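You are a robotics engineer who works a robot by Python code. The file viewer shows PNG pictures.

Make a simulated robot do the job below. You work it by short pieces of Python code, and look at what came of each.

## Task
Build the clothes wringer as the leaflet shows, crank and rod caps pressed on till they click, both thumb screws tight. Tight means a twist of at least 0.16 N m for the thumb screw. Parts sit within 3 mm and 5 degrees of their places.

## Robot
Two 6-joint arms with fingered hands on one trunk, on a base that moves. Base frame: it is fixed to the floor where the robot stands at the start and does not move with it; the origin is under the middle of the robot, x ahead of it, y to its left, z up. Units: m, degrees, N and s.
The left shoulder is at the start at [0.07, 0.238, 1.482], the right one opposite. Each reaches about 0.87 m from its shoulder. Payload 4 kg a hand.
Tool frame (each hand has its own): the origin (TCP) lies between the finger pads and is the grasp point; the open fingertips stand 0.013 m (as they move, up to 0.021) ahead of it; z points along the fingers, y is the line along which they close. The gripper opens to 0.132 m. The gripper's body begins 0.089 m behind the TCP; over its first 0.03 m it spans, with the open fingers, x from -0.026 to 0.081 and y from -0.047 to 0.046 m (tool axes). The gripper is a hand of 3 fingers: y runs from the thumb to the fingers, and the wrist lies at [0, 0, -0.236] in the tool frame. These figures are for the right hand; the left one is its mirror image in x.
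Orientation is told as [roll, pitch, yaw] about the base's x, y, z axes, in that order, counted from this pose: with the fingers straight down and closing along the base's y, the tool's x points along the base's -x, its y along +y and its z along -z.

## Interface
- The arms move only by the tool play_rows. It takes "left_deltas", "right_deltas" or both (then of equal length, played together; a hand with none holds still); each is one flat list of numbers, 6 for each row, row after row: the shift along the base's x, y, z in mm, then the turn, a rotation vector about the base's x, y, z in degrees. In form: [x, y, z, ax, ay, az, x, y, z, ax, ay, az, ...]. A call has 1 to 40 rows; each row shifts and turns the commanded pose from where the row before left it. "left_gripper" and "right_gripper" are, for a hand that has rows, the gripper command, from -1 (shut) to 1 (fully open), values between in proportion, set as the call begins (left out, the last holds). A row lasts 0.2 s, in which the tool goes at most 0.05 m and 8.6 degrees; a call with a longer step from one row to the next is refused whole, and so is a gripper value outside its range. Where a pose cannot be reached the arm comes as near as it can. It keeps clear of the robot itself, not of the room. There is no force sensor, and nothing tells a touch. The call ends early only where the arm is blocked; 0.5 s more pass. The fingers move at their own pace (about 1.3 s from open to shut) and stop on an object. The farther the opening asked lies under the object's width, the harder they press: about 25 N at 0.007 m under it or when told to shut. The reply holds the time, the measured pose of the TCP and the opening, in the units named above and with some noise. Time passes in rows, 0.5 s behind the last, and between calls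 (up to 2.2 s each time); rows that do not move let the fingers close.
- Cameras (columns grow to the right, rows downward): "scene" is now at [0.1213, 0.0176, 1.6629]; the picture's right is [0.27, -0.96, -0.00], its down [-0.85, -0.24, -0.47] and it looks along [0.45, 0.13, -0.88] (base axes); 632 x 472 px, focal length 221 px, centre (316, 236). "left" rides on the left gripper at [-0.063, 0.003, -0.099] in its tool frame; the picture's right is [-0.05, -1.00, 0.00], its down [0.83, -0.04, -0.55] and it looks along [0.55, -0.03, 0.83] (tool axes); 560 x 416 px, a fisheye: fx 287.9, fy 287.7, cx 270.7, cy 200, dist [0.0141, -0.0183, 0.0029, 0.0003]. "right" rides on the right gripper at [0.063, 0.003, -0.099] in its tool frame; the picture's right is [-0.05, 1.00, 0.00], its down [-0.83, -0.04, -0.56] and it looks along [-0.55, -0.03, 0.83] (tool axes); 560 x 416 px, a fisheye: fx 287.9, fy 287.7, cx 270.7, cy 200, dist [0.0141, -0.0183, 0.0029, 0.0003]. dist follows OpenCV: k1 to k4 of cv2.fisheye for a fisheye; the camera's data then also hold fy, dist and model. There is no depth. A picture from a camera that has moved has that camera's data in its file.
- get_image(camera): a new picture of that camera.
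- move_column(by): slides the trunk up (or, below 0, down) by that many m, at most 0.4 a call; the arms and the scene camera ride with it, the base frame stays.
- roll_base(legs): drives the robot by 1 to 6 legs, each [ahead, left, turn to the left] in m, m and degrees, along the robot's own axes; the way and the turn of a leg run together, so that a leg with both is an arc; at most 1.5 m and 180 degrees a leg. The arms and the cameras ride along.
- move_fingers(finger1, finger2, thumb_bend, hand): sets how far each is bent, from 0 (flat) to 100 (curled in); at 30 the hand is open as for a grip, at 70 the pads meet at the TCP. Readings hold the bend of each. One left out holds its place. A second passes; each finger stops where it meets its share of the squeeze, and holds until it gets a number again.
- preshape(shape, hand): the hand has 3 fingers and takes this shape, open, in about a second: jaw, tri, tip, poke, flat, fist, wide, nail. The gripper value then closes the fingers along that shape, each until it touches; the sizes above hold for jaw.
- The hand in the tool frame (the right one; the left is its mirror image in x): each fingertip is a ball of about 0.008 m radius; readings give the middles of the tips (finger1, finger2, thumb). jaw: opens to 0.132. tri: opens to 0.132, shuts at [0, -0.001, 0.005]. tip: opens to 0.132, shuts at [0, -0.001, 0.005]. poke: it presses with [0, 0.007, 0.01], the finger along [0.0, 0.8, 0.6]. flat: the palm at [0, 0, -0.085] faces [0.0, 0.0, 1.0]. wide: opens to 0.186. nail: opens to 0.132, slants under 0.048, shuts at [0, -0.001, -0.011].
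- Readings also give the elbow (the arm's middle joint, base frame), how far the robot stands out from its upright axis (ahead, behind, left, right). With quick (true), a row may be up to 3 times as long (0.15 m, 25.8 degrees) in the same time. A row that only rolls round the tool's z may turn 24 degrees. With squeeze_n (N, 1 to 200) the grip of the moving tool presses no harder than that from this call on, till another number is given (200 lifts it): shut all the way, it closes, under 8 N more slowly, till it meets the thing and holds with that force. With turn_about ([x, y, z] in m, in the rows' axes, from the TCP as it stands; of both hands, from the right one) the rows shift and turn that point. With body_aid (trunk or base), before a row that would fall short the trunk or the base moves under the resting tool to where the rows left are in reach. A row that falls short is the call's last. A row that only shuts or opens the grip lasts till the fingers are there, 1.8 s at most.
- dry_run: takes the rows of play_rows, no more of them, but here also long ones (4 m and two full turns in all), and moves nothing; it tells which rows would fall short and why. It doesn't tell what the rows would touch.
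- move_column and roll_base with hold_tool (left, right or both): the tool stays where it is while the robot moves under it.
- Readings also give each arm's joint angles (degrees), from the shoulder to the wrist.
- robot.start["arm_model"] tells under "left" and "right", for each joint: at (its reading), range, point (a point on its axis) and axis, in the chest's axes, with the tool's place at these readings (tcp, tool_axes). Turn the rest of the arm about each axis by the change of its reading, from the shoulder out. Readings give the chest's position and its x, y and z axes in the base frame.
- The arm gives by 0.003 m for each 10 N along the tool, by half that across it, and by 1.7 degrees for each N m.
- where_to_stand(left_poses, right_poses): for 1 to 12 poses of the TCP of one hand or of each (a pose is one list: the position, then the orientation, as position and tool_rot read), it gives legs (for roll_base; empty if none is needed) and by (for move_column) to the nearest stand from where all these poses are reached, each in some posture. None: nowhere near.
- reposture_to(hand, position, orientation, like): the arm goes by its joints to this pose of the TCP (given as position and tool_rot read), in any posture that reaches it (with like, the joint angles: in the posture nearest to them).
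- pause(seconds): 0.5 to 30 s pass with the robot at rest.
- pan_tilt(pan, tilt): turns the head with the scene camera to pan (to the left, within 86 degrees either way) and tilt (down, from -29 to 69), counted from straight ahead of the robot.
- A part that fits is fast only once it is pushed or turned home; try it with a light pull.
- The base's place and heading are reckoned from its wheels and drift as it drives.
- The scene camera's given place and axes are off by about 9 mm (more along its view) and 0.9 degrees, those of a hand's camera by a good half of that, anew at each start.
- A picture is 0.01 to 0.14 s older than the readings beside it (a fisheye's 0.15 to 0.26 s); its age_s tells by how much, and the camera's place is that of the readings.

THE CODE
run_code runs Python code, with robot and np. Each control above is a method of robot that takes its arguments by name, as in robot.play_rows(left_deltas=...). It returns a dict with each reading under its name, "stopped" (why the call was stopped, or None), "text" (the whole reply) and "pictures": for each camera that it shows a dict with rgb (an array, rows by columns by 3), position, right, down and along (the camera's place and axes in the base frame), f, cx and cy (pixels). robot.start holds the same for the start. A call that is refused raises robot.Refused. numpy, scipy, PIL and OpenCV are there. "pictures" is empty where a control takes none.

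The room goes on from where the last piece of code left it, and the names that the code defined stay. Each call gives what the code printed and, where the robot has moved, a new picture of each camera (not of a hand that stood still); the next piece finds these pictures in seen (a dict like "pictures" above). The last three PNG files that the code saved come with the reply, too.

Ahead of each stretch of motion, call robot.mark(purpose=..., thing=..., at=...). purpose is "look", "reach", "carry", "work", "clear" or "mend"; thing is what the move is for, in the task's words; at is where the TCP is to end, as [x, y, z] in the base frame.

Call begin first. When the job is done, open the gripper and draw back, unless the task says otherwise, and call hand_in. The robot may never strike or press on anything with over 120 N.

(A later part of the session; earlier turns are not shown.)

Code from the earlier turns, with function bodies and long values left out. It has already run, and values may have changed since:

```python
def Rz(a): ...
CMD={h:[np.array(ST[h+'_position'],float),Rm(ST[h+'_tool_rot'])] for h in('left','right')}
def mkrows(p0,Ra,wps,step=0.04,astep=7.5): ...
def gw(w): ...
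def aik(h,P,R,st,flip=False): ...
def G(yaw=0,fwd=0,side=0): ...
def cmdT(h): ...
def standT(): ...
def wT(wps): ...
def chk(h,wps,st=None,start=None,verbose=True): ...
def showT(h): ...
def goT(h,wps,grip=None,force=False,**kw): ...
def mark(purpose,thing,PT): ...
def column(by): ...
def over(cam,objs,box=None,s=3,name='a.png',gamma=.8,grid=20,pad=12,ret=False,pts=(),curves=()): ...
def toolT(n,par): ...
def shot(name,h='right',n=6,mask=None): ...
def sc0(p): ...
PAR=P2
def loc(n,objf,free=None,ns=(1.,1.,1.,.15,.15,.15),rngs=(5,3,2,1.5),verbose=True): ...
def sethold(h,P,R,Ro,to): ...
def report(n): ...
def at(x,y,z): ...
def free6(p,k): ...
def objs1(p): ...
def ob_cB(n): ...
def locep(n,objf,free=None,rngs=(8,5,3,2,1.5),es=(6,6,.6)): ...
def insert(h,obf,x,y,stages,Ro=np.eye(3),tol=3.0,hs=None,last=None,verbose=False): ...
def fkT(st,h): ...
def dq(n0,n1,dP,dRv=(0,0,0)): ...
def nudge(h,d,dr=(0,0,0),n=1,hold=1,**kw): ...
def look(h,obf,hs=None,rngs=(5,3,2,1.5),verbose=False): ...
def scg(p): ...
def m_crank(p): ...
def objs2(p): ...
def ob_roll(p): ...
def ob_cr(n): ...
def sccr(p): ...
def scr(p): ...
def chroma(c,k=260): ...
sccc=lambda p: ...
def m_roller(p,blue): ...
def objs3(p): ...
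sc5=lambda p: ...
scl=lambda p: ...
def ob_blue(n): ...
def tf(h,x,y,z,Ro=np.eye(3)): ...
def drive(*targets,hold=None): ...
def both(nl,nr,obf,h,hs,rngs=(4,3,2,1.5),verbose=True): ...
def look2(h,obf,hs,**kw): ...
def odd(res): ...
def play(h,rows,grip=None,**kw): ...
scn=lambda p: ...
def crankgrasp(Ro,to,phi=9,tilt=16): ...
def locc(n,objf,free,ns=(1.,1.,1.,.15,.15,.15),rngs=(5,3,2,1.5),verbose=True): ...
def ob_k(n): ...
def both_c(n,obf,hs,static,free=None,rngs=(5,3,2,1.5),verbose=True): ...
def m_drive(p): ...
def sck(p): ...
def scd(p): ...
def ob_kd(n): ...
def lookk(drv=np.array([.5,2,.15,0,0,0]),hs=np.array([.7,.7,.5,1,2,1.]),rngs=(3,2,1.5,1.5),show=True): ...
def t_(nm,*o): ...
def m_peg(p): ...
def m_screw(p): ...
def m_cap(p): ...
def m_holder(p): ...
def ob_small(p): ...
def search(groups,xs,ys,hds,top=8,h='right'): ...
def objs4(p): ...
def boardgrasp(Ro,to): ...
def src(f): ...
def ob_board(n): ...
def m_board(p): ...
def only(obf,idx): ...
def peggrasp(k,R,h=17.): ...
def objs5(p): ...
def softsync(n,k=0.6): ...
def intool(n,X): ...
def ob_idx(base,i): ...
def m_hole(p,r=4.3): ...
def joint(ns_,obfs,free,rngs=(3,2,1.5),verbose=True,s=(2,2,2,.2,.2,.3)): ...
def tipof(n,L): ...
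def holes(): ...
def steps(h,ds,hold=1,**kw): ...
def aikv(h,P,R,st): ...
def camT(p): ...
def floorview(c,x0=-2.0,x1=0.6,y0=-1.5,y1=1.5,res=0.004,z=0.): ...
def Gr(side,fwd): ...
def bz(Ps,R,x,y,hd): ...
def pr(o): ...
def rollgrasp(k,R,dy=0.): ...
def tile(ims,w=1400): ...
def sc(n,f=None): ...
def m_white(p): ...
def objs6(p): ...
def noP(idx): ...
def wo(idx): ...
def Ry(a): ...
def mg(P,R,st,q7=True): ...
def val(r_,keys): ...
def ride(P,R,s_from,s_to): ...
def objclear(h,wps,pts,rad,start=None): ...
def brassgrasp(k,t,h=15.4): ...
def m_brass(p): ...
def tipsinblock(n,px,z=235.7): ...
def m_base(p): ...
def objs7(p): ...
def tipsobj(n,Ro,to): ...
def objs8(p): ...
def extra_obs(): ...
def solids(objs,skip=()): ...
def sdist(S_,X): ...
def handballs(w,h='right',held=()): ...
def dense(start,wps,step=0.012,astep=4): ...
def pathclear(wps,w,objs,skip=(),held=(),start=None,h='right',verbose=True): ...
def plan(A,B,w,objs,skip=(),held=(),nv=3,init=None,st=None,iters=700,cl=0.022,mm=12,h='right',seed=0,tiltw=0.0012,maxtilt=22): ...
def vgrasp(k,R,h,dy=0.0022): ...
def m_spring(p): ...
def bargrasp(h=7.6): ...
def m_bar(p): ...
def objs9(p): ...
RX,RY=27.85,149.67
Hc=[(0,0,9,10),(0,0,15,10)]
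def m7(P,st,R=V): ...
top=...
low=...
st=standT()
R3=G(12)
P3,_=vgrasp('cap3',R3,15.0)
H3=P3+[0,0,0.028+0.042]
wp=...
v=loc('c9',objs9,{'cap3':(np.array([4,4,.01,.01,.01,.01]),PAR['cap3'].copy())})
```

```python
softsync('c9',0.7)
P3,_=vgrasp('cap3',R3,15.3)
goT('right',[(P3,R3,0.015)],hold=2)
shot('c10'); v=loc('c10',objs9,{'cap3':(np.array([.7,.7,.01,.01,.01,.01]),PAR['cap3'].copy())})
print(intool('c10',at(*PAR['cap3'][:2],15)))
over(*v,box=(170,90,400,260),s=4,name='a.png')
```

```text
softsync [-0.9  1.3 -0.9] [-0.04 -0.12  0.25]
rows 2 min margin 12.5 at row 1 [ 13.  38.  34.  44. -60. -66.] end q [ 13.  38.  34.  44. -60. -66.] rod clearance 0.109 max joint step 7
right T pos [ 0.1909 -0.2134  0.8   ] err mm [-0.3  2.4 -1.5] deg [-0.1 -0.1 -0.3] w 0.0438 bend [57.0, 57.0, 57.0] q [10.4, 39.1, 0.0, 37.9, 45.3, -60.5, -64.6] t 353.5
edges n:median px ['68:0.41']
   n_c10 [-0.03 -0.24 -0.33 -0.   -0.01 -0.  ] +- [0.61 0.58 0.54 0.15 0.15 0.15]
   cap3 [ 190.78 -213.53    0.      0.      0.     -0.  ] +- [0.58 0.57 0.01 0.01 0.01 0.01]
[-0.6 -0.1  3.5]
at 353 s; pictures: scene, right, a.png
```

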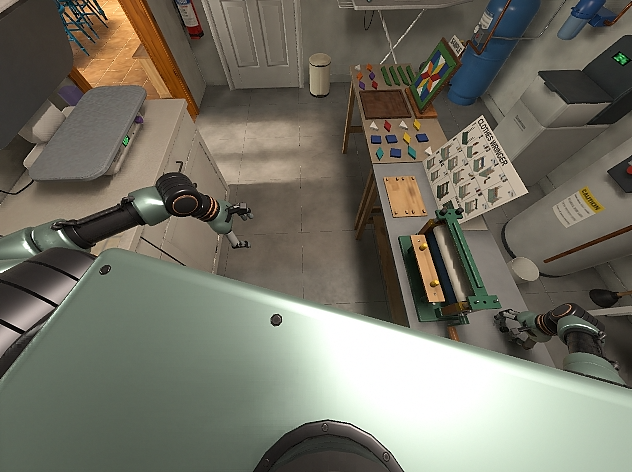

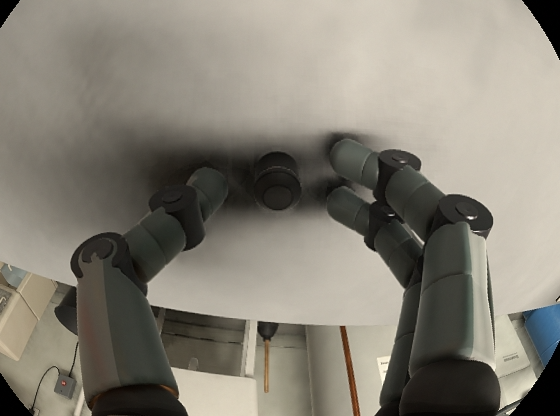

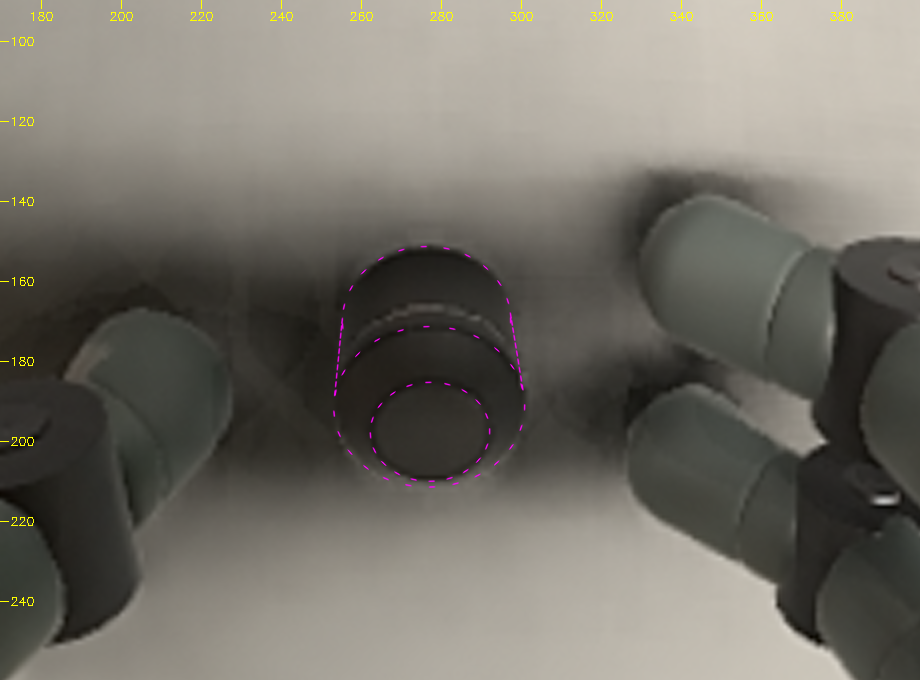

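```python
steps('right',[(0.3,-1.7,1.0)],hold=4,grip=-1,squeeze_n=12)
shot('c11'); v=loc('c11',objs9,{'cap3':(np.array([2,2,.1,1.,1.,.01]),PAR['cap3'].copy())})
print(intool('c11',at(*PAR['cap3'][:2],15)))
over(*v,box=(170,90,400,260),s=4,name='a.png')
sethold('right',*toolT('c11',PAR),*free6(PAR,'cap3')); ob_c=ob_idx(objs9,16)
B=tf('right',RX,-RY,247,Rz(0)); A=(cmdT('right')[0]+[0,0,0.02],cmdT('right')[1])
wp=plan(A,B,0.02,objs9(PAR),skip=(16,),held=Hc,nv=3,init=[(160,-205,140),(110,-180,255),(55,-160,282)],iters=500,mm=9,maxtilt=10,cl=0.02)
chk('right',[A]+wp); pathclear(wp,0.02,objs9(PAR),skip=(16,),held=Hc,start=A)
```

```text
right T pos [ 0.1905 -0.2148  0.8018] err mm [-1.1  2.7 -0.7] deg [-0.1 -0.1 -0.3] w 0.0157 bend [66.0, 65.0, 65.0] q [10.0, 39.3, 0.0, 38.5, 45.6, -60.7, -64.4] t 354.9
edges n:median px ['62:0.35']
   n_c11 [-0.09 -0.18 -0.22  0.    0.01  0.  ] +- [0.9  0.9  0.59 0.15 0.15 0.15]
   cap3 [ 191.13 -212.81    0.     -0.09   -0.36   -0.  ] +- [0.94 0.91 0.1  0.63 0.64 0.01]
[-0.1  1.9  4.2]
cost 0.48 length 0.302 turn 14 clear 0.0123 margin 14.3
[[ 125. -188.  169.   -0.    0.    2.]
 [  89. -160.  240.   -4.    3.   -0.]
 [  49. -151.  267.   -2.    1.   -2.]]
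rows 11 min margin 14.3 at row 10 [-14.  66. 115.  63. -87.  -8.] end q [-14.  66. 115.  63. -87.  -8.] rod clearance 0.121 max joint step 15
clearance 12.3 mm: ball 26 vs obj 0 at [  28. -152.  266.]
at 355 s; pictures: scene, right, a.png
```

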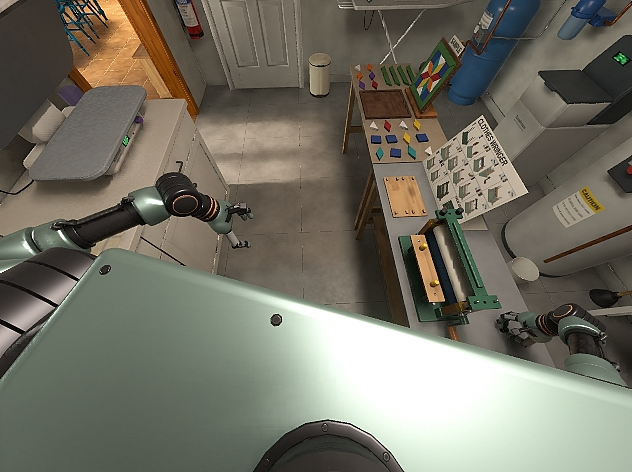

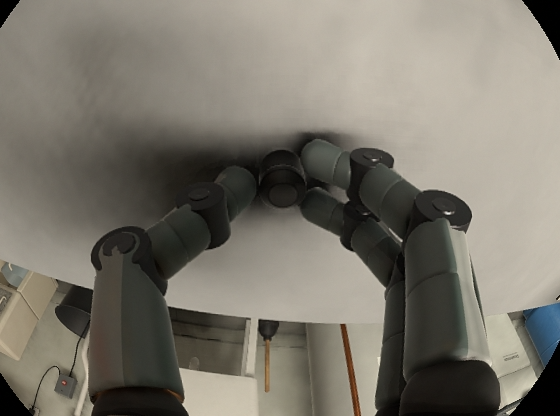

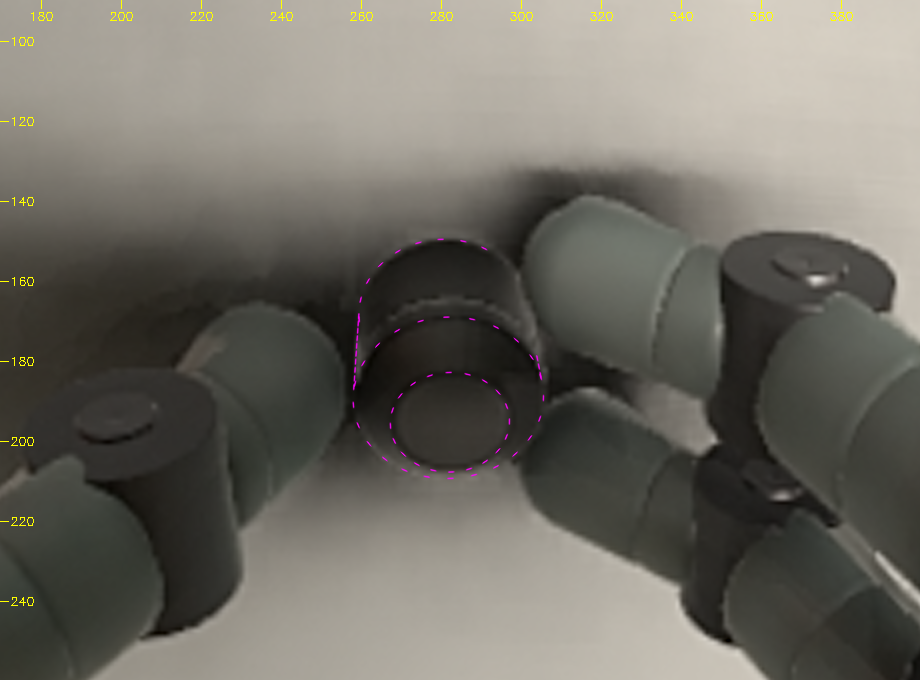

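```python
mark('carry','rod cap',at(RX,-RY,242))
rows,_,_=mkrows(*CMD['right'],wT([(A[0],A[1],0.012)]+wp[:-1]+[(B[0],B[1],0.02)]),0.04,7.5)
play('right',[[0]*6]+rows+[[0]*6]*2); showT('right')
v,n=look('right',ob_c); v,n=look('right',ob_c)
over(*v,box=(150,60,420,290),s=4,name='a.png',gamma=0.6)
```

```text
right T pos [ 0.0277 -0.1502  1.0475] err mm [-0.5  1.4  0.1] deg [ 0.2 -0.2 -0.5] w 0.0121 bend [68.0, 66.0, 67.0] q [-18.4, 71.5, 0.0, 116.4, 65.5, -81.2, -4.2] t 358.2
held at mm [  26.74 -148.91  246.19] rot [-2.69  0.94 -0.44]
    i111 slip [ 0.3  0.3  0.  -2.7  1.   0. ] tool-cmd [-1.4  0.4 -0.8]
held at mm [  26.82 -149.    245.98] rot [-3.33  1.29 -0.46]
    i112 slip [ 0.1 -0.1 -0.3 -0.6  0.4 -0. ] tool-cmd [-1.4  0.4 -0.8]
at 358 s; pictures: scene, right, a.png
```

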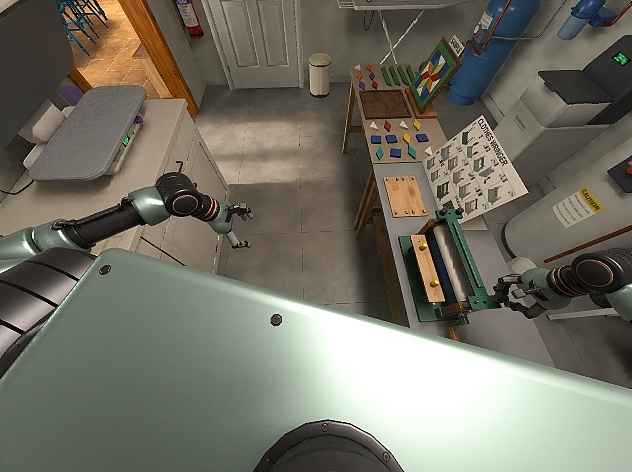

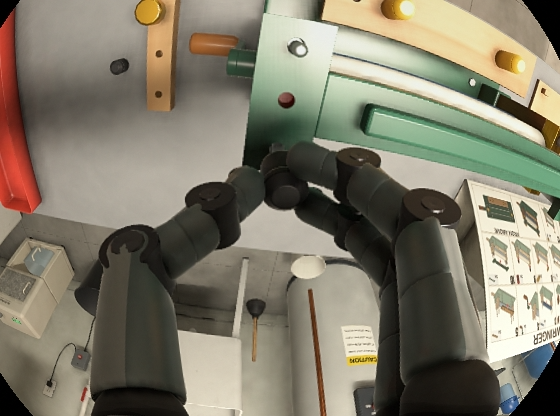

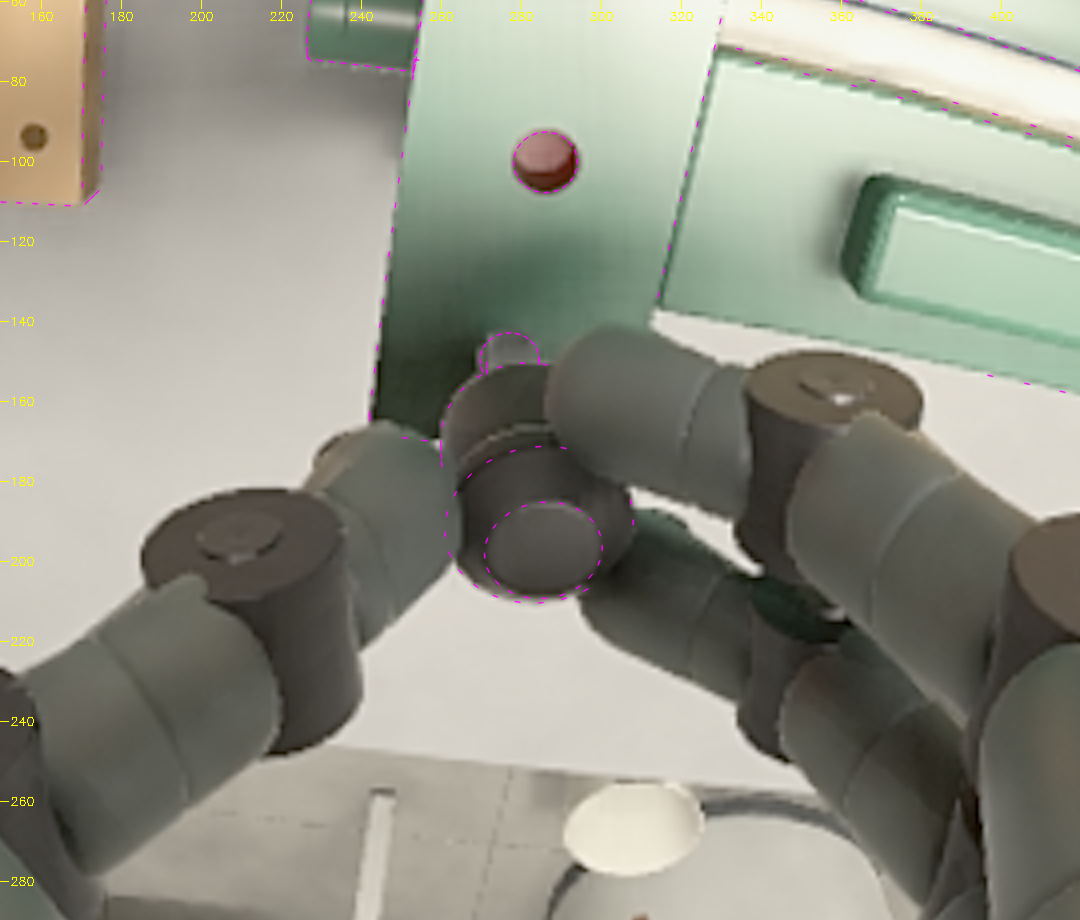

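```python
steps('right',[(0.7,-1.1,-3.5,2.0,-0.7,0),(0,0,-3.5)],hold=2)
v,n=look('right',ob_c); v,n=look('right',ob_c)
over(*v,box=(200,80,380,230),s=5,name='a.png',gamma=0.6)
```

```text
right T pos [ 0.0266 -0.1506  1.0399] err mm [-2.4  2.1 -0.5] deg [-0.1  0.  -0.5] w 0.012 bend [68.0, 66.0, 67.0] q [-22.9, 75.7, 0.0, 117.0, 66.1, -74.0, -2.2] t 359.3
held at mm [  28.11 -149.61  238.52] rot [-1.79  0.96 -0.44]
    i113 slip [ 0.1 -0.1 -0.1 -0.4  0.1  0. ] tool-cmd [-1.1  0.3 -1.2]
held at mm [  28.11 -149.62  238.46] rot [-1.84  1.02 -0.44]
    i114 slip [ 0.  -0.  -0.1 -0.1  0.1 -0. ] tool-cmd [-1.1  0.3 -1.2]
at 359 s; pictures: scene, right, a.png
```

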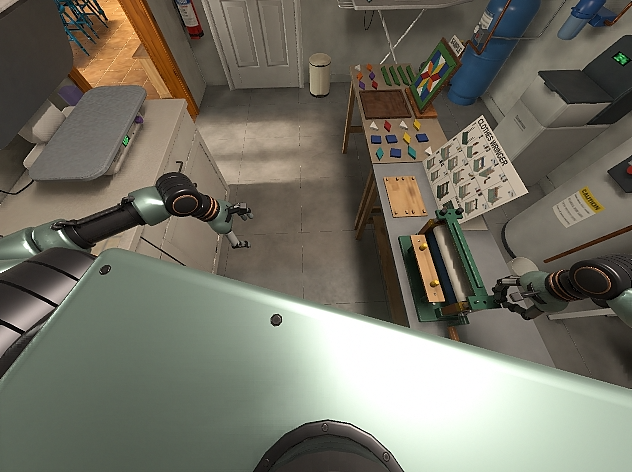

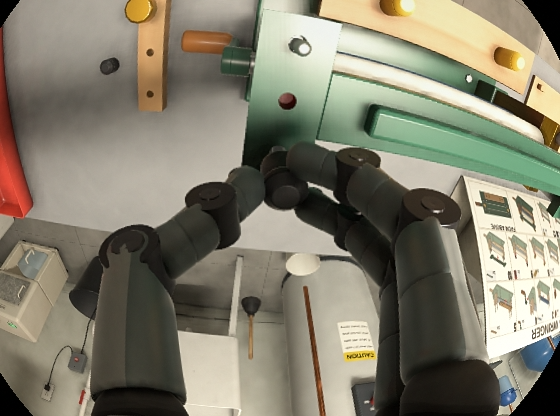

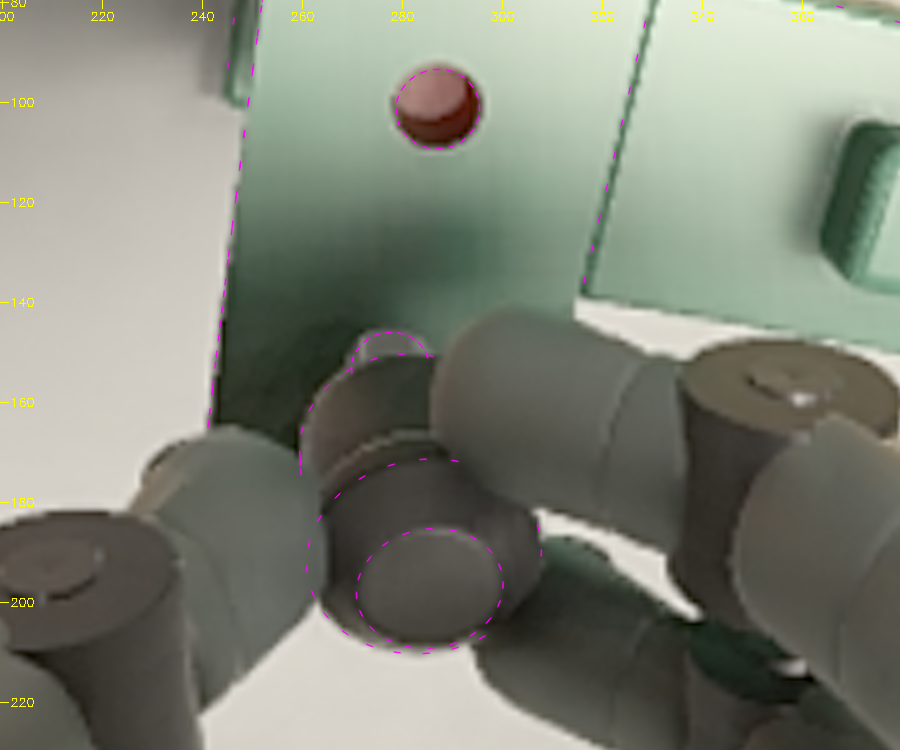

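```python
steps('right',[(-0.1,0,-3),(0,0,-3),(0,0,-3)],hold=1)
v,n=look('right',ob_c); v,n=look('right',ob_c)
over(*v,box=(200,80,380,230),s=5,name='a.png',gamma=0.6)
```

```text
right T pos [ 0.0285 -0.1509  1.0314] err mm [-0.3  1.7  0. ] deg [-0.1  0.  -0.5] w 0.0122 bend [68.0, 66.0, 67.0] q [-21.8, 71.9, 0.0, 115.9, 63.7, -76.0, -4.1] t 360.4
held at mm [  28.56 -150.45  229.95] rot [-1.86  1.08 -0.42]
    i115 slip [ 0.1  0.  -0.2  0.   0.  -0. ] tool-cmd [-0.7 -0.5 -0.5]
held at mm [  28.63 -150.45  229.85] rot [-1.89  1.1  -0.42]
    i116 slip [ 0.1  0.  -0.1 -0.   0.  -0. ] tool-cmd [-0.7 -0.5 -0.5]
at 360 s; pictures: scene, right, a.png
```

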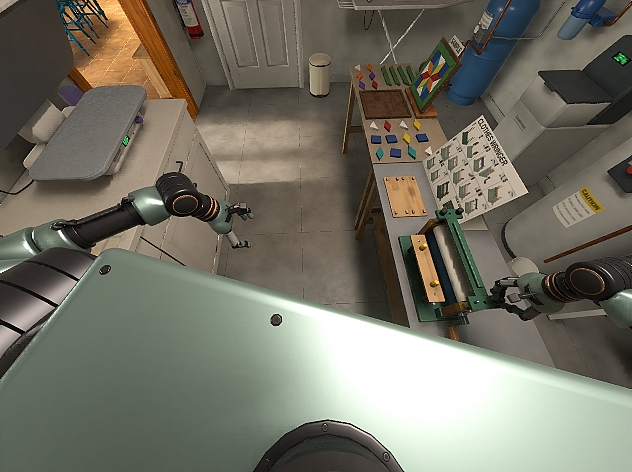

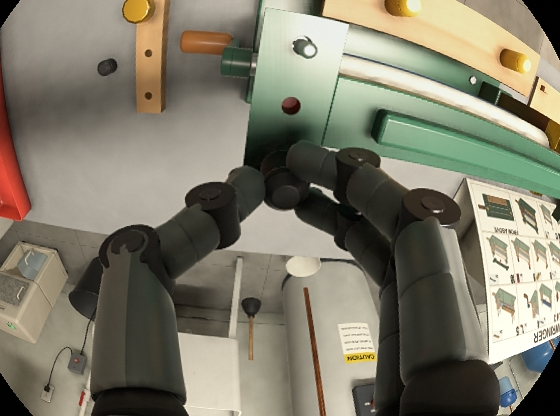

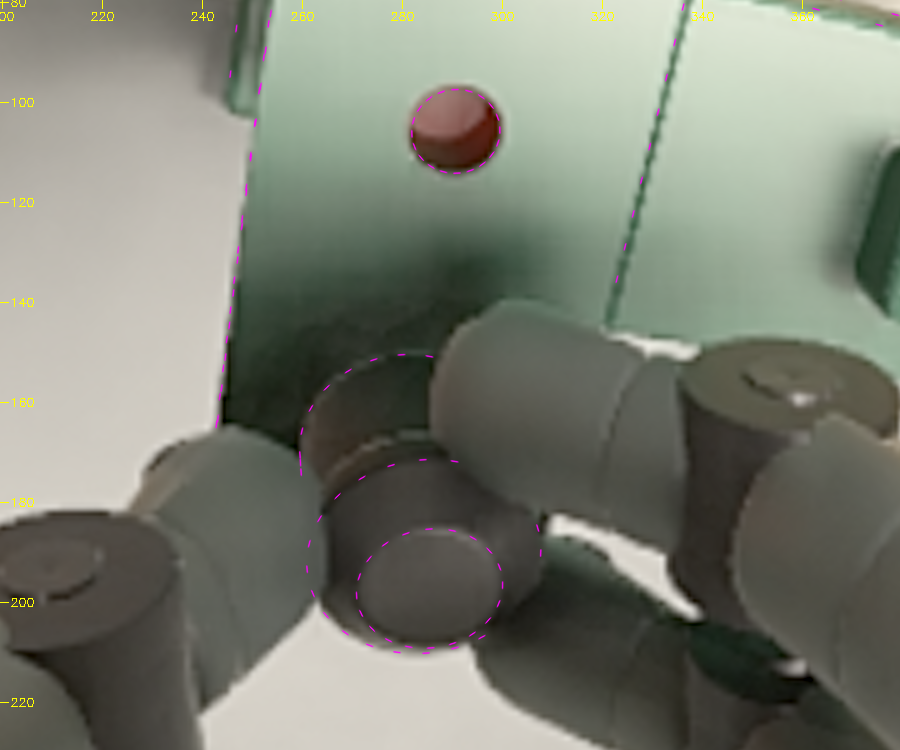

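```python
mark('work','rod cap',at(RX,-RY,241))
steps('right',[(-0.4,0.4,-2),(0,0,-3),(0,0,-3),(0,0,-3),(0,0,-3)],hold=1,squeeze_n=25,grip=-1)
v,n=look('right',ob_c); v,n=look('right',ob_c)
over(*v,box=(200,80,380,230),s=5,name='a.png',gamma=0.6)
```

```text
right T pos [ 0.0267 -0.151   1.0217] err mm [-1.7  1.2  4.3] deg [ 0.1 -0.2 -0.4] w 0.0115 bend [70.0, 67.0, 67.0] q [-19.4, 66.1, 0.0, 114.7, 59.6, -79.9, -6.5] t 361.9
held at mm [  29.07 -149.6   221.67] rot [-1.35 -0.34 -0.33]
    i117 slip [ 0.8  0.   1.4  0.5 -1.1  0. ] tool-cmd [-0.8 -0.1  3.9]
held at mm [  29.1  -149.57  221.76] rot [-1.16 -0.66 -0.33]
    i118 slip [ 0.   0.   0.1  0.2 -0.3  0. ] tool-cmd [-0.7 -0.1  3.8]
at 362 s; pictures: scene, right, a.png
```

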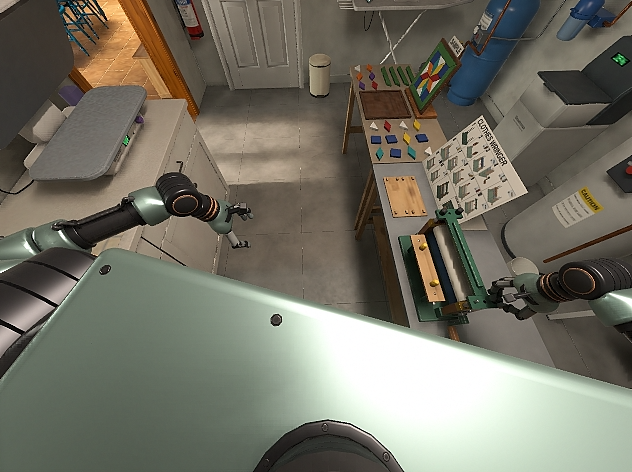

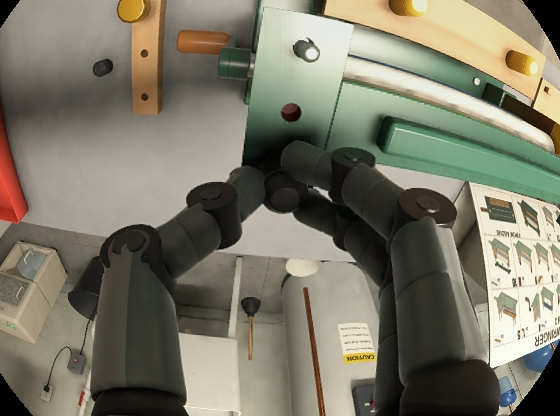

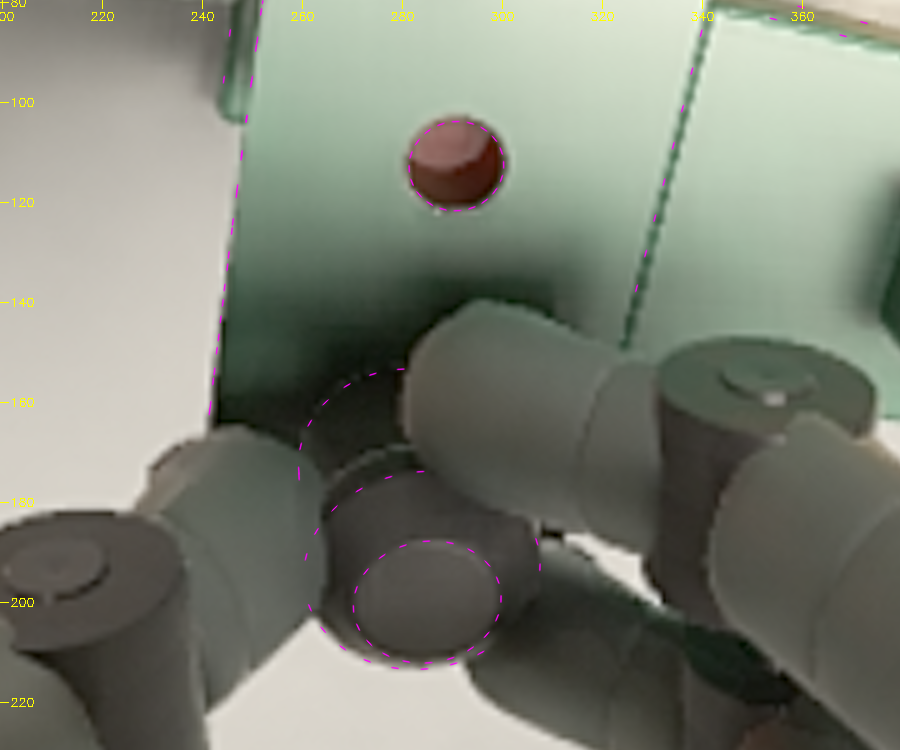

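```python
steps('right',[(0,0,-2.5)],hold=1)
v,n=look('right',ob_c); v,n=look('right',ob_c)
steps('right',[(0,0,4),(0,0,4),(0,0,3)],hold=1)
v,n=look('right',ob_c); v,n=look('right',ob_c)
over(*v,box=(200,80,380,230),s=5,name='a.png',gamma=0.6)
```

```text
right T pos [ 0.0267 -0.1511  1.0212] err mm [-1.7  1.1  6.3] deg [ 0.2 -0.5 -0.3] w 0.0119 bend [70.0, 67.0, 67.0] q [-19.4, 66.0, 0.0, 114.7, 59.4, -79.8, -6.6] t 362.3
held at mm [  28.91 -149.69  221.81] rot [-1.33 -0.45 -0.38]
    i119 slip [-0.  -0.3  0.5 -0.2  0.3 -0. ] tool-cmd [-1.   0.2  5.9]
held at mm [  28.85 -149.72  221.84] rot [-1.4  -0.33 -0.38]
    i120 slip [-0.1 -0.   0.  -0.1  0.1 -0. ] tool-cmd [-1.   0.2  5.9]
right T pos [ 0.0277 -0.1501  1.0245] err mm [-0.7  2.2 -1.4] deg [-0.1  0.1 -0.5] w 0.0115 bend [70.0, 67.0, 67.0] q [-19.9, 67.4, 0.0, 115.1, 60.9, -79.2, -5.8] t 363.3
held at mm [  28.39 -149.8   222.59] rot [-1.54 -0.31 -0.45]
    i121 slip [-0.5  0.3 -0.6  0.  -0.4  0. ] tool-cmd [-0.8 -0.1 -3.7]
held at mm [  28.53 -149.77  222.42] rot [-1.57 -0.38 -0.44]
    i122 slip [ 0.1  0.  -0.1 -0.  -0.1  0. ] tool-cmd [-0.7 -0.1 -3.7]
at 363 s; pictures: scene, a.png
```

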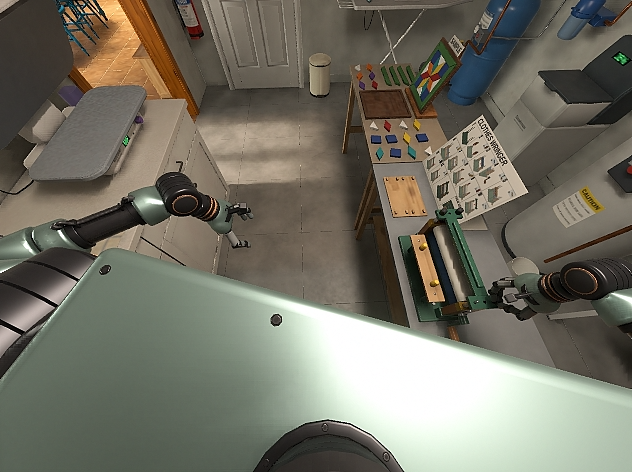

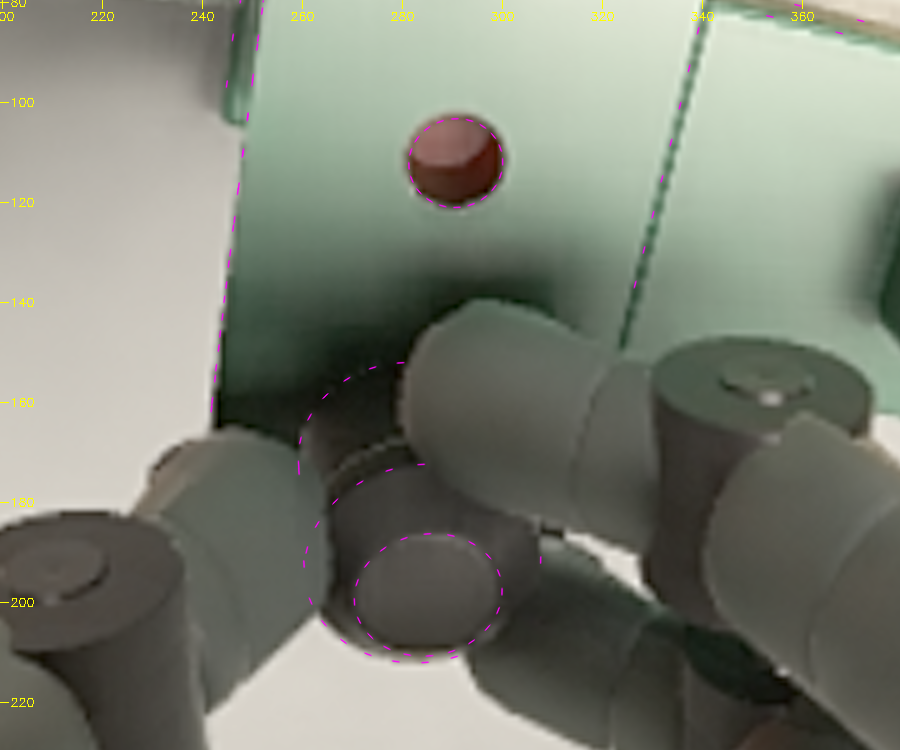

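```python
PAR['cap3']=np.array([RX,-RY,223.6,0,0,0]); st=standT()
for yaw in (-30,0,12,30,50):
    R=G(yaw); P,_=vgrasp('cap4',R,15)
    print(yaw,'pick',round(mg(P,R,st),1),'hover',round(mg(P+[0,0,.028],R,st),1),'place',[round(float(mg(at(-RX,-RY,z),R,st)),1) for z in (232,266,280)],
      'clear %.1f'%(1000*pathclear([(P+[0,0,.006],R)],0.044,objs9(PAR),skip=(17,),start=(P+[0,0,.1],R),verbose=False)))
R4=G(20); P4,_=vgrasp('cap4',R4,15.3); H4=P4+[0,0,0.028]
c0=cmdT('right'); A=(at(28,-152,264),c0[1])
wp=plan(A,(H4,R4),0.042,objs9(PAR),nv=3,init=[(26,-215,255),(22,-275,190),(22,-330,110)],iters=600,mm=12,maxtilt=20,cl=0.022)
chk('right',[A]+wp); pathclear(wp,0.042,objs9(PAR),start=A)
```

```text
-30 pick 26.0 hover 20.5 place [18.1, 17.9, 18.4] clear 4.8
0 pick 26.0 hover 20.5 place [18.1, 17.9, 18.4] clear 5.6
12 pick 26.1 hover 20.6 place [18.1, 17.9, 18.4] clear 4.6
30 pick 26.1 hover 20.7 place [18.1, 17.9, 18.4] clear 4.6
50 pick 26.3 hover 20.8 place [18.1, 17.9, 18.4] clear 7.8
cost 0.73 length 0.356 turn 62 clear 0.0141 margin 10.7
[[  49. -197.  296.  -17.   -1.    3.]
 [  40. -280.  202.  -19.   17.    7.]
 [  35. -317.  122.  -11.    9.    4.]]
rows 14 min margin 7.3 at row 3 [  -8.   63.  112.   61. -108.  -15.] end q [-45.  53.  95.  49. -48. -33.] rod clearance 0.123 max joint step 9
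clearance 14.1 mm: ball 5 vs obj 16 at [  34. -166.  273.]
at 363 s; pictures: none, as the robot has not moved
```

```python
for tz in (1.45,1.492):
    s_=(*st[:3],tz); print(tz)
    for x in (26,80):
        for z in (280,230,180,130,80):
            print(' x',x,'z',z,[int(m7(at(x,y,z),s_)) for y in (-150,-190,-230,-270,-310,-350)])
s_=(*st[:3],1.492); A=(at(28,-152,286),c0[1])
wp=plan(A,(H4,R4),0.042,objs9(PAR),nv=3,init=[(36,-215,255),(40,-275,190),(32,-330,110)],iters=600,mm=12,maxtilt=20,cl=0.022,st=s_)
chk('right',wp,st=s_,start=A); pathclear(wp,0.042,objs9(PAR),start=A)
```

```text
1.45
 x 26 z 280 [11, -7, -17, -28, -37, -45]
 x 26 z 230 [24, 1, -8, -16, -24, -30]
 x 26 z 180 [26, 22, 3, -5, -11, -16]
 x 26 z 130 [23, 25, 25, 13, -1, -4]
 x 26 z 80 [8, 11, 18, 27, 23, 13]
 x 80 z 280 [8, -6, -14, -22, -29, -34]
 x 80 z 230 [20, -1, -7, -13, -19, -24]
 x 80 z 180 [29, 19, 1, -5, -9, -13]
 x 80 z 130 [26, 27, 22, 11, -1, -4]
 x 80 z 80 [12, 15, 21, 27, 21, 14]
1.492
 x 26 z 280 [22, -1, -9, -18, -26, -32]
 x 26 z 230 [25, 20, -5, -7, -13, -18]
 x 26 z 180 [29, 32, 22, 9, -2, -6]
 x 26 z 130 [23, 25, 30, 28, 21, 11]
 x 26 z 80 [8, 11, 18, 27, 31, 23]
 x 80 z 280 [19, -1, -8, -14, -20, -25]
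 x 80 z 230 [28, 17, -1, -6, -11, -15]
 x 80 z 180 [32, 29, 19, 7, -2, -5]
 x 80 z 130 [26, 27, 31, 25, 18, 11]
 x 80 z 80 [12, 15, 21, 30, 31, 27]
cost 0.56 length 0.345 turn 29 clear 0.0193 margin 12.6
[[  -3. -233.  272.   -9.  -10.    6.]
 [  -4. -270.  212.   -7.   -7.    4.]
 [   8. -308.  138.   -2.   -2.    1.]]
rows 11 min margin 12.5 at row 1 [-27.  68. 123.  51. -84.  -4.] end q [-37.  43.  85.  46. -49. -43.] rod clearance 0.150 max joint step 9
clearance 19.3 mm: ball 12 vs obj 20 at [  26. -355.   48.]
at 363 s; pictures: none, as the robot has not moved
```

```python
mark('clear','rod cap',A[0])
steps('right',[(0,0,-2)],hold=2,grip=gw(0.038))
column(0.042)
mark('reach','rod cap',P4)
goT('right',wp,hold=2)
shot('c12'); v=loc('c12',objs9,{'cap4':(np.array([4,4,.01,.01,.01,.01]),PAR['cap4'].copy())}); print(PAR['cap4'],intool('c12',at(*PAR['cap4'][:2],15)))
over(*v,s=2,name='a.png')
```

```text
right T pos [ 0.0282 -0.1498  1.0244] err mm [-0.2  2.4  0.5] deg [ 0.1  0.1 -0.5] w 0.037 bend [60.0, 59.0, 59.0] q [-20.3, 67.8, 0.0, 115.2, 61.0, -78.5, -5.7] t 364.3
column 0.042 0.041999999999999996
left T pos [-0.6756  0.0906  1.1002] err mm [-2.9  4.8  1.2] deg [ 0.3 -0.2  0.1] w 0.0732 bend [48.0, 48.0, 48.0] q [-25.3, 69.8, 0.0, 130.1, 62.3, -62.4, 57.0] t 365.4
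right T pos [ 0.0275 -0.1513  1.0651] err mm [-0.9  1.  -0.8] deg [ 0.1  0.1 -0.5] w 0.0394 bend [59.0, 58.0, 58.0] q [-20.5, 68.4, 0.0, 115.4, 61.4, -78.3, -5.3] t 365.4
rows 11 min margin 12.6 at row 1 [-27.  67. 123.  51. -84.  -4.] end q [-37.  43.  85.  46. -49. -43.] rod clearance 0.150 max joint step 9
right T pos [ 0.0243 -0.3524  0.8301] err mm [-2.1  2.4  0.6] deg [-0.1 -0.1 -0.4] w 0.0394 bend [59.0, 58.0, 58.0] q [-39.1, 43.6, 0.0, 86.1, 45.9, -48.2, -41.3] t 368.1
edges n:median px ['264:0.33']
   n_c12 [-2.54 -1.24 -0.28 -0.08  0.03  0.02] +- [0.13 0.11 0.21 0.08 0.09 0.06]
   cap4 [  25.53 -352.9    -0.     -0.     -0.      0.  ] +- [0.2  0.13 0.01 0.01 0.01 0.01]
[  25.5264 -352.8962   -0.0001   -0.0001   -0.        0.    ] [-3.2  0.2 33. ]
at 368 s; pictures: scene, right, left, a.png
```

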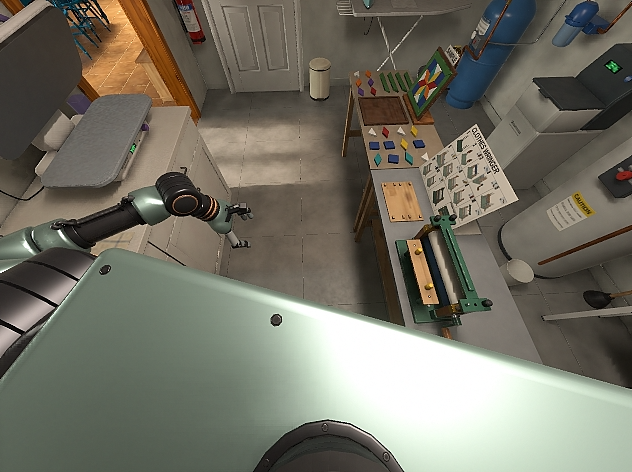

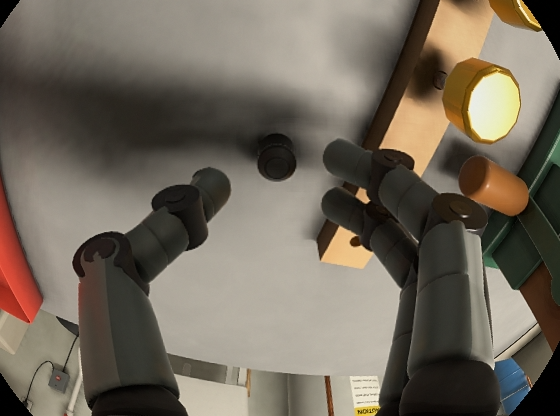

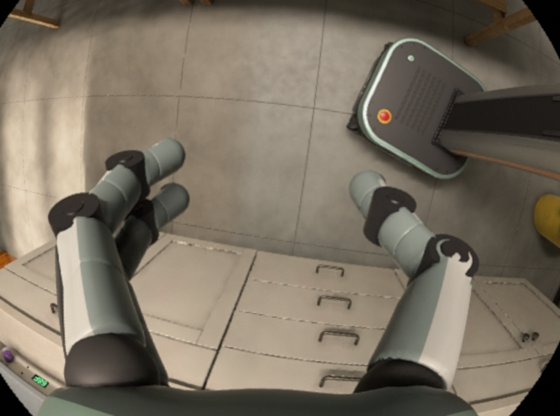

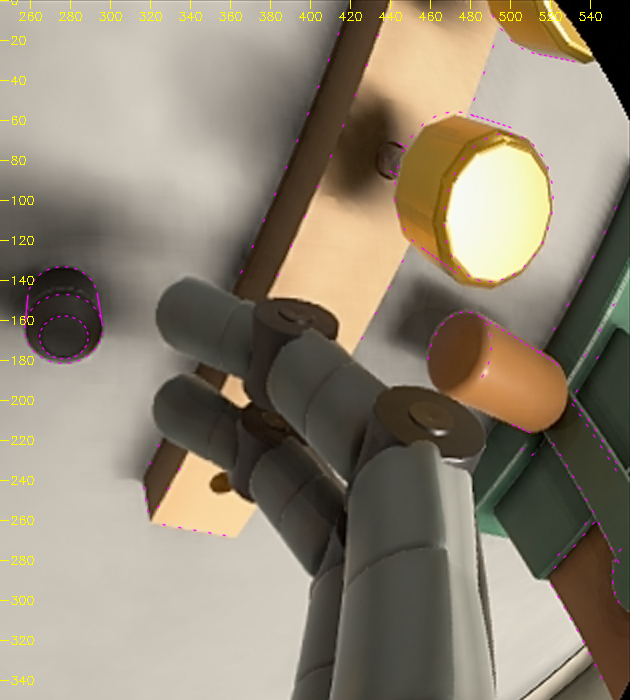

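```python
softsync('c12',0.7)
P4,_=vgrasp('cap4',R4,15.5,dy=0.0026)
goT('right',[(P4,R4,0.015)],hold=2)
shot('c13'); v=loc('c13',objs9,{'cap4':(np.array([.5,.5,.01,.01,.01,.01]),PAR['cap4'].copy())})
print(intool('c13',at(*PAR['cap4'][:2],15)))
over(*v,box=(170,20,560,300),s=3,name='a.png')
```

```text
softsync [-3.9  0.8 -0.3] [-0.16 -0.14 -0.37]
rows 2 min margin 31.0 at row 0 [-35.  40.  82.  45. -49. -45.] end q [-33.  38.  78.  44. -48. -48.] rod clearance 0.156 max joint step 4
right T pos [ 0.0272 -0.354   0.802 ] err mm [0.7 1.3 0.3] deg [0.3 0.  0. ] w 0.0394 bend [59.0, 58.0, 58.0] q [-34.3, 38.9, 0.0, 78.4, 45.4, -46.7, -48.3] t 369.0
edges n:median px ['208:0.38']
   n_c13 [-1.51 -1.95 -0.88 -0.   -0.14  0.08] +- [0.13 0.15 0.19 0.08 0.1  0.07]
   cap4 [  25.14 -352.83   -0.     -0.     -0.      0.  ] +- [0.18 0.15 0.01 0.01 0.01 0.01]
[-0.4  3.   4.5]
at 369 s; pictures: scene, right, a.png
```

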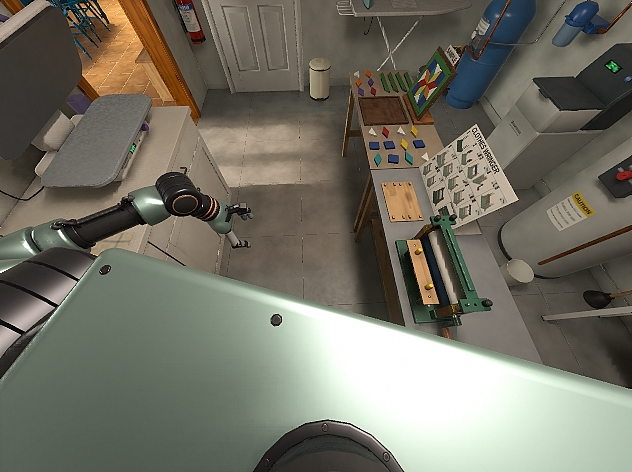

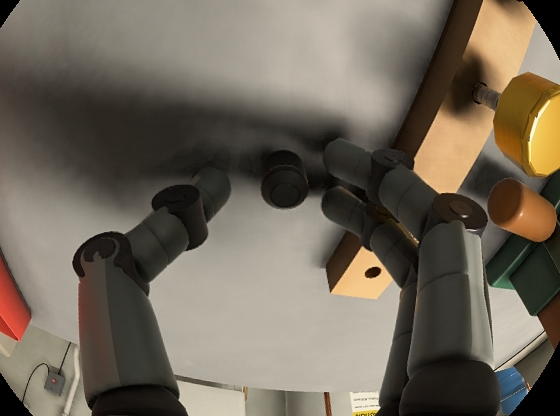

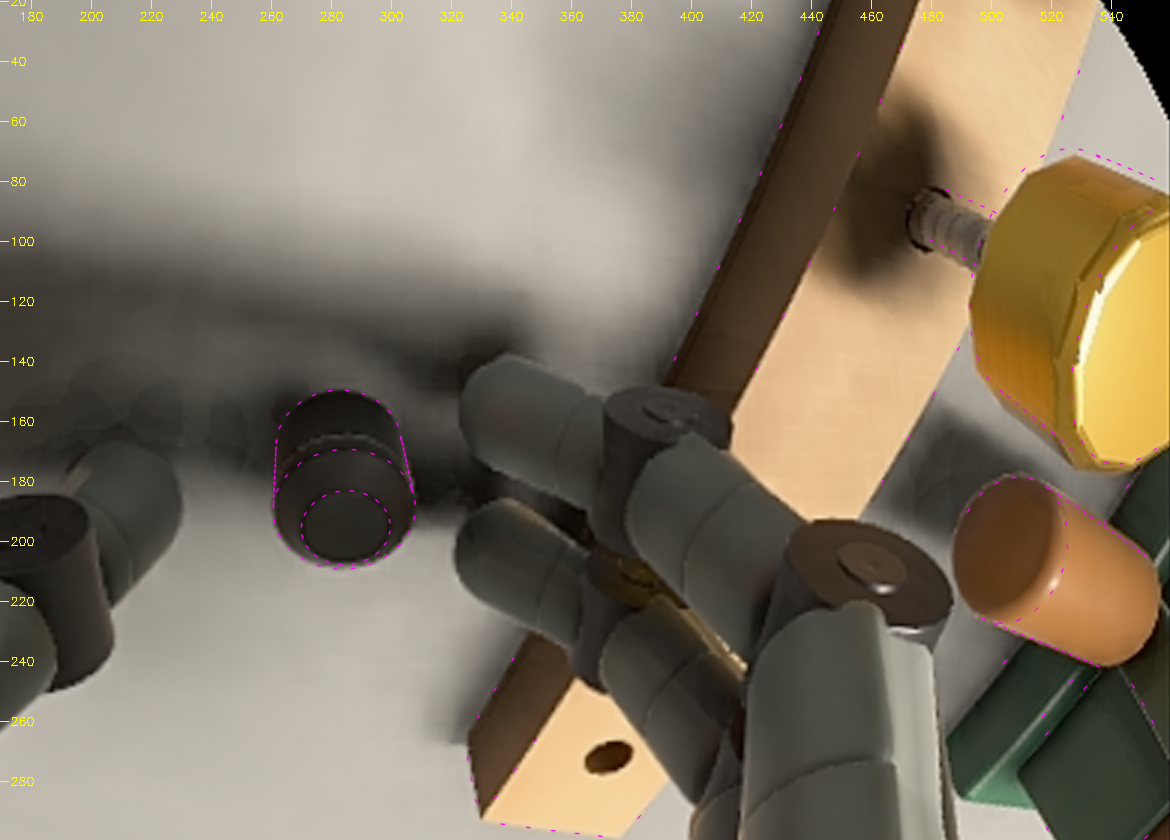

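```python
steps('right',[(0,0,0)],hold=4,grip=-1,squeeze_n=12)
shot('c14'); v=loc('c14',objs9,{'cap4':(np.array([2,2,.1,1.,1.,.01]),PAR['cap4'].copy())})
print(intool('c14',at(*PAR['cap4'][:2],15)))
over(*v,box=(170,90,400,260),s=4,name='a.png')
sethold('right',*toolT('c14',PAR),*free6(PAR,'cap4')); ob_c=ob_idx(objs9,17)
B=tf('right',-RX,-RY,247,Rz(0)); A=(cmdT('right')[0]+[0,0,0.03],cmdT('right')[1])
wp=plan(A,B,0.02,objs9(PAR),skip=(17,),held=Hc,nv=3,init=[(5,-305,140),(-15,-265,215),(-25,-215,275)],iters=600,mm=11,maxtilt=14,cl=0.02)
chk('right',[A]+wp); pathclear(wp,0.02,objs9(PAR),skip=(17,),held=Hc,start=A)
```

```text
right T pos [ 0.0273 -0.3543  0.8022] err mm [0.8 1.  0.5] deg [ 0.3 -0.1  0. ] w 0.0124 bend [69.0, 66.0, 66.0] q [-34.4, 39.0, 0.0, 78.4, 45.3, -46.7, -48.2] t 371.2
edges n:median px ['185:0.38']
   n_c14 [-1.49 -1.81 -1.17  0.03 -0.16  0.03] +- [0.13 0.15 0.21 0.08 0.1  0.07]
   cap4 [  26.33 -354.03    0.     -0.13    0.24    0.  ] +- [0.33 0.31 0.1  0.82 0.81 0.01]
[-1.1  1.7  4.4]
cost 0.49 length 0.316 turn 10 clear 0.0123 margin 11.8
[[   7. -299.  148.   -2.   -0.    0.]
 [  -8. -252.  210.   -4.    1.   -1.]
 [ -18. -207.  257.   -3.    1.   -2.]]
rows 10 min margin 11.8 at row 6 [-35.  68. 119.  56. -72.  -9.] end q [-14.  47. 119.  45. -96. -18.] rod clearance 0.148 max joint step 11
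clearance 11.5 mm: ball 26 vs obj 0 at [ -27. -157.  265.]
at 371 s; pictures: scene, right, a.png
```

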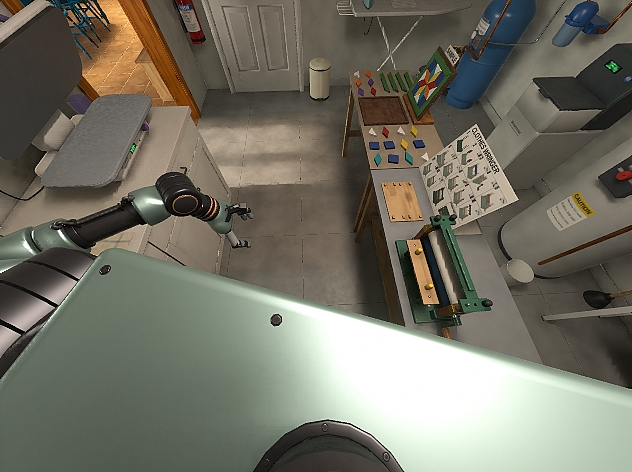

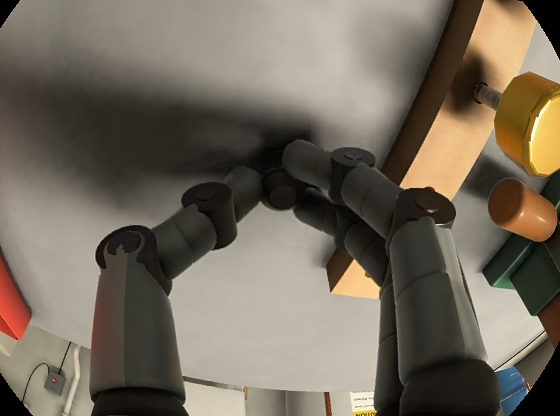

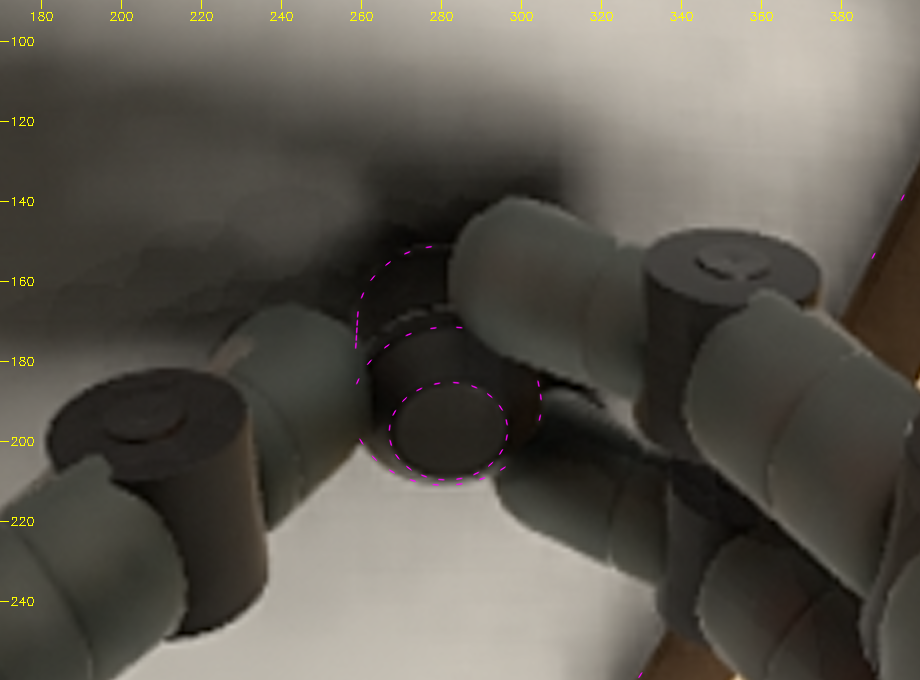

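```python
mark('carry','rod cap',at(-RX,-RY,242))
wp[2]=(wp[2][0]+[0,0.004,0.007],wp[2][1])
goT('right',[(A[0],A[1],0.018)]+wp[:-1]+[(B[0],B[1],0.02)],hold=2)
v,n=look('right',ob_c); v,n=look('right',ob_c)
over(*v,box=(150,60,420,290),s=4,name='a.png',gamma=0.6)
```

```text
rows 12 min margin 11.1 at row 7 [-34.  69. 119.  57. -72.  -8.] end q [-14.  47. 119.  45. -96. -18.] rod clearance 0.148 max joint step 8
right T pos [-0.026  -0.1505  1.0454] err mm [ 2.4  1.2 -2.2] deg [ 0.2 -0.   0.2] w 0.0123 bend [69.0, 66.0, 66.0] q [-16.7, 49.5, 0.0, 119.9, 46.2, -93.0, -16.1] t 374.3
held at mm [ -26.96 -149.01  244.57] rot [-0.75  0.75  0.25]
    i123 slip [-0.3 -0.2  0.5 -0.8  0.6 -0. ] tool-cmd [ 1.2  0.9 -3. ]
held at mm [ -27.11 -149.07  244.66] rot [-0.89  1.    0.24]
    i124 slip [-0.1 -0.1  0.1 -0.1  0.3 -0. ] tool-cmd [ 1.2  0.9 -2.9]
at 374 s; pictures: scene, right, a.png
```

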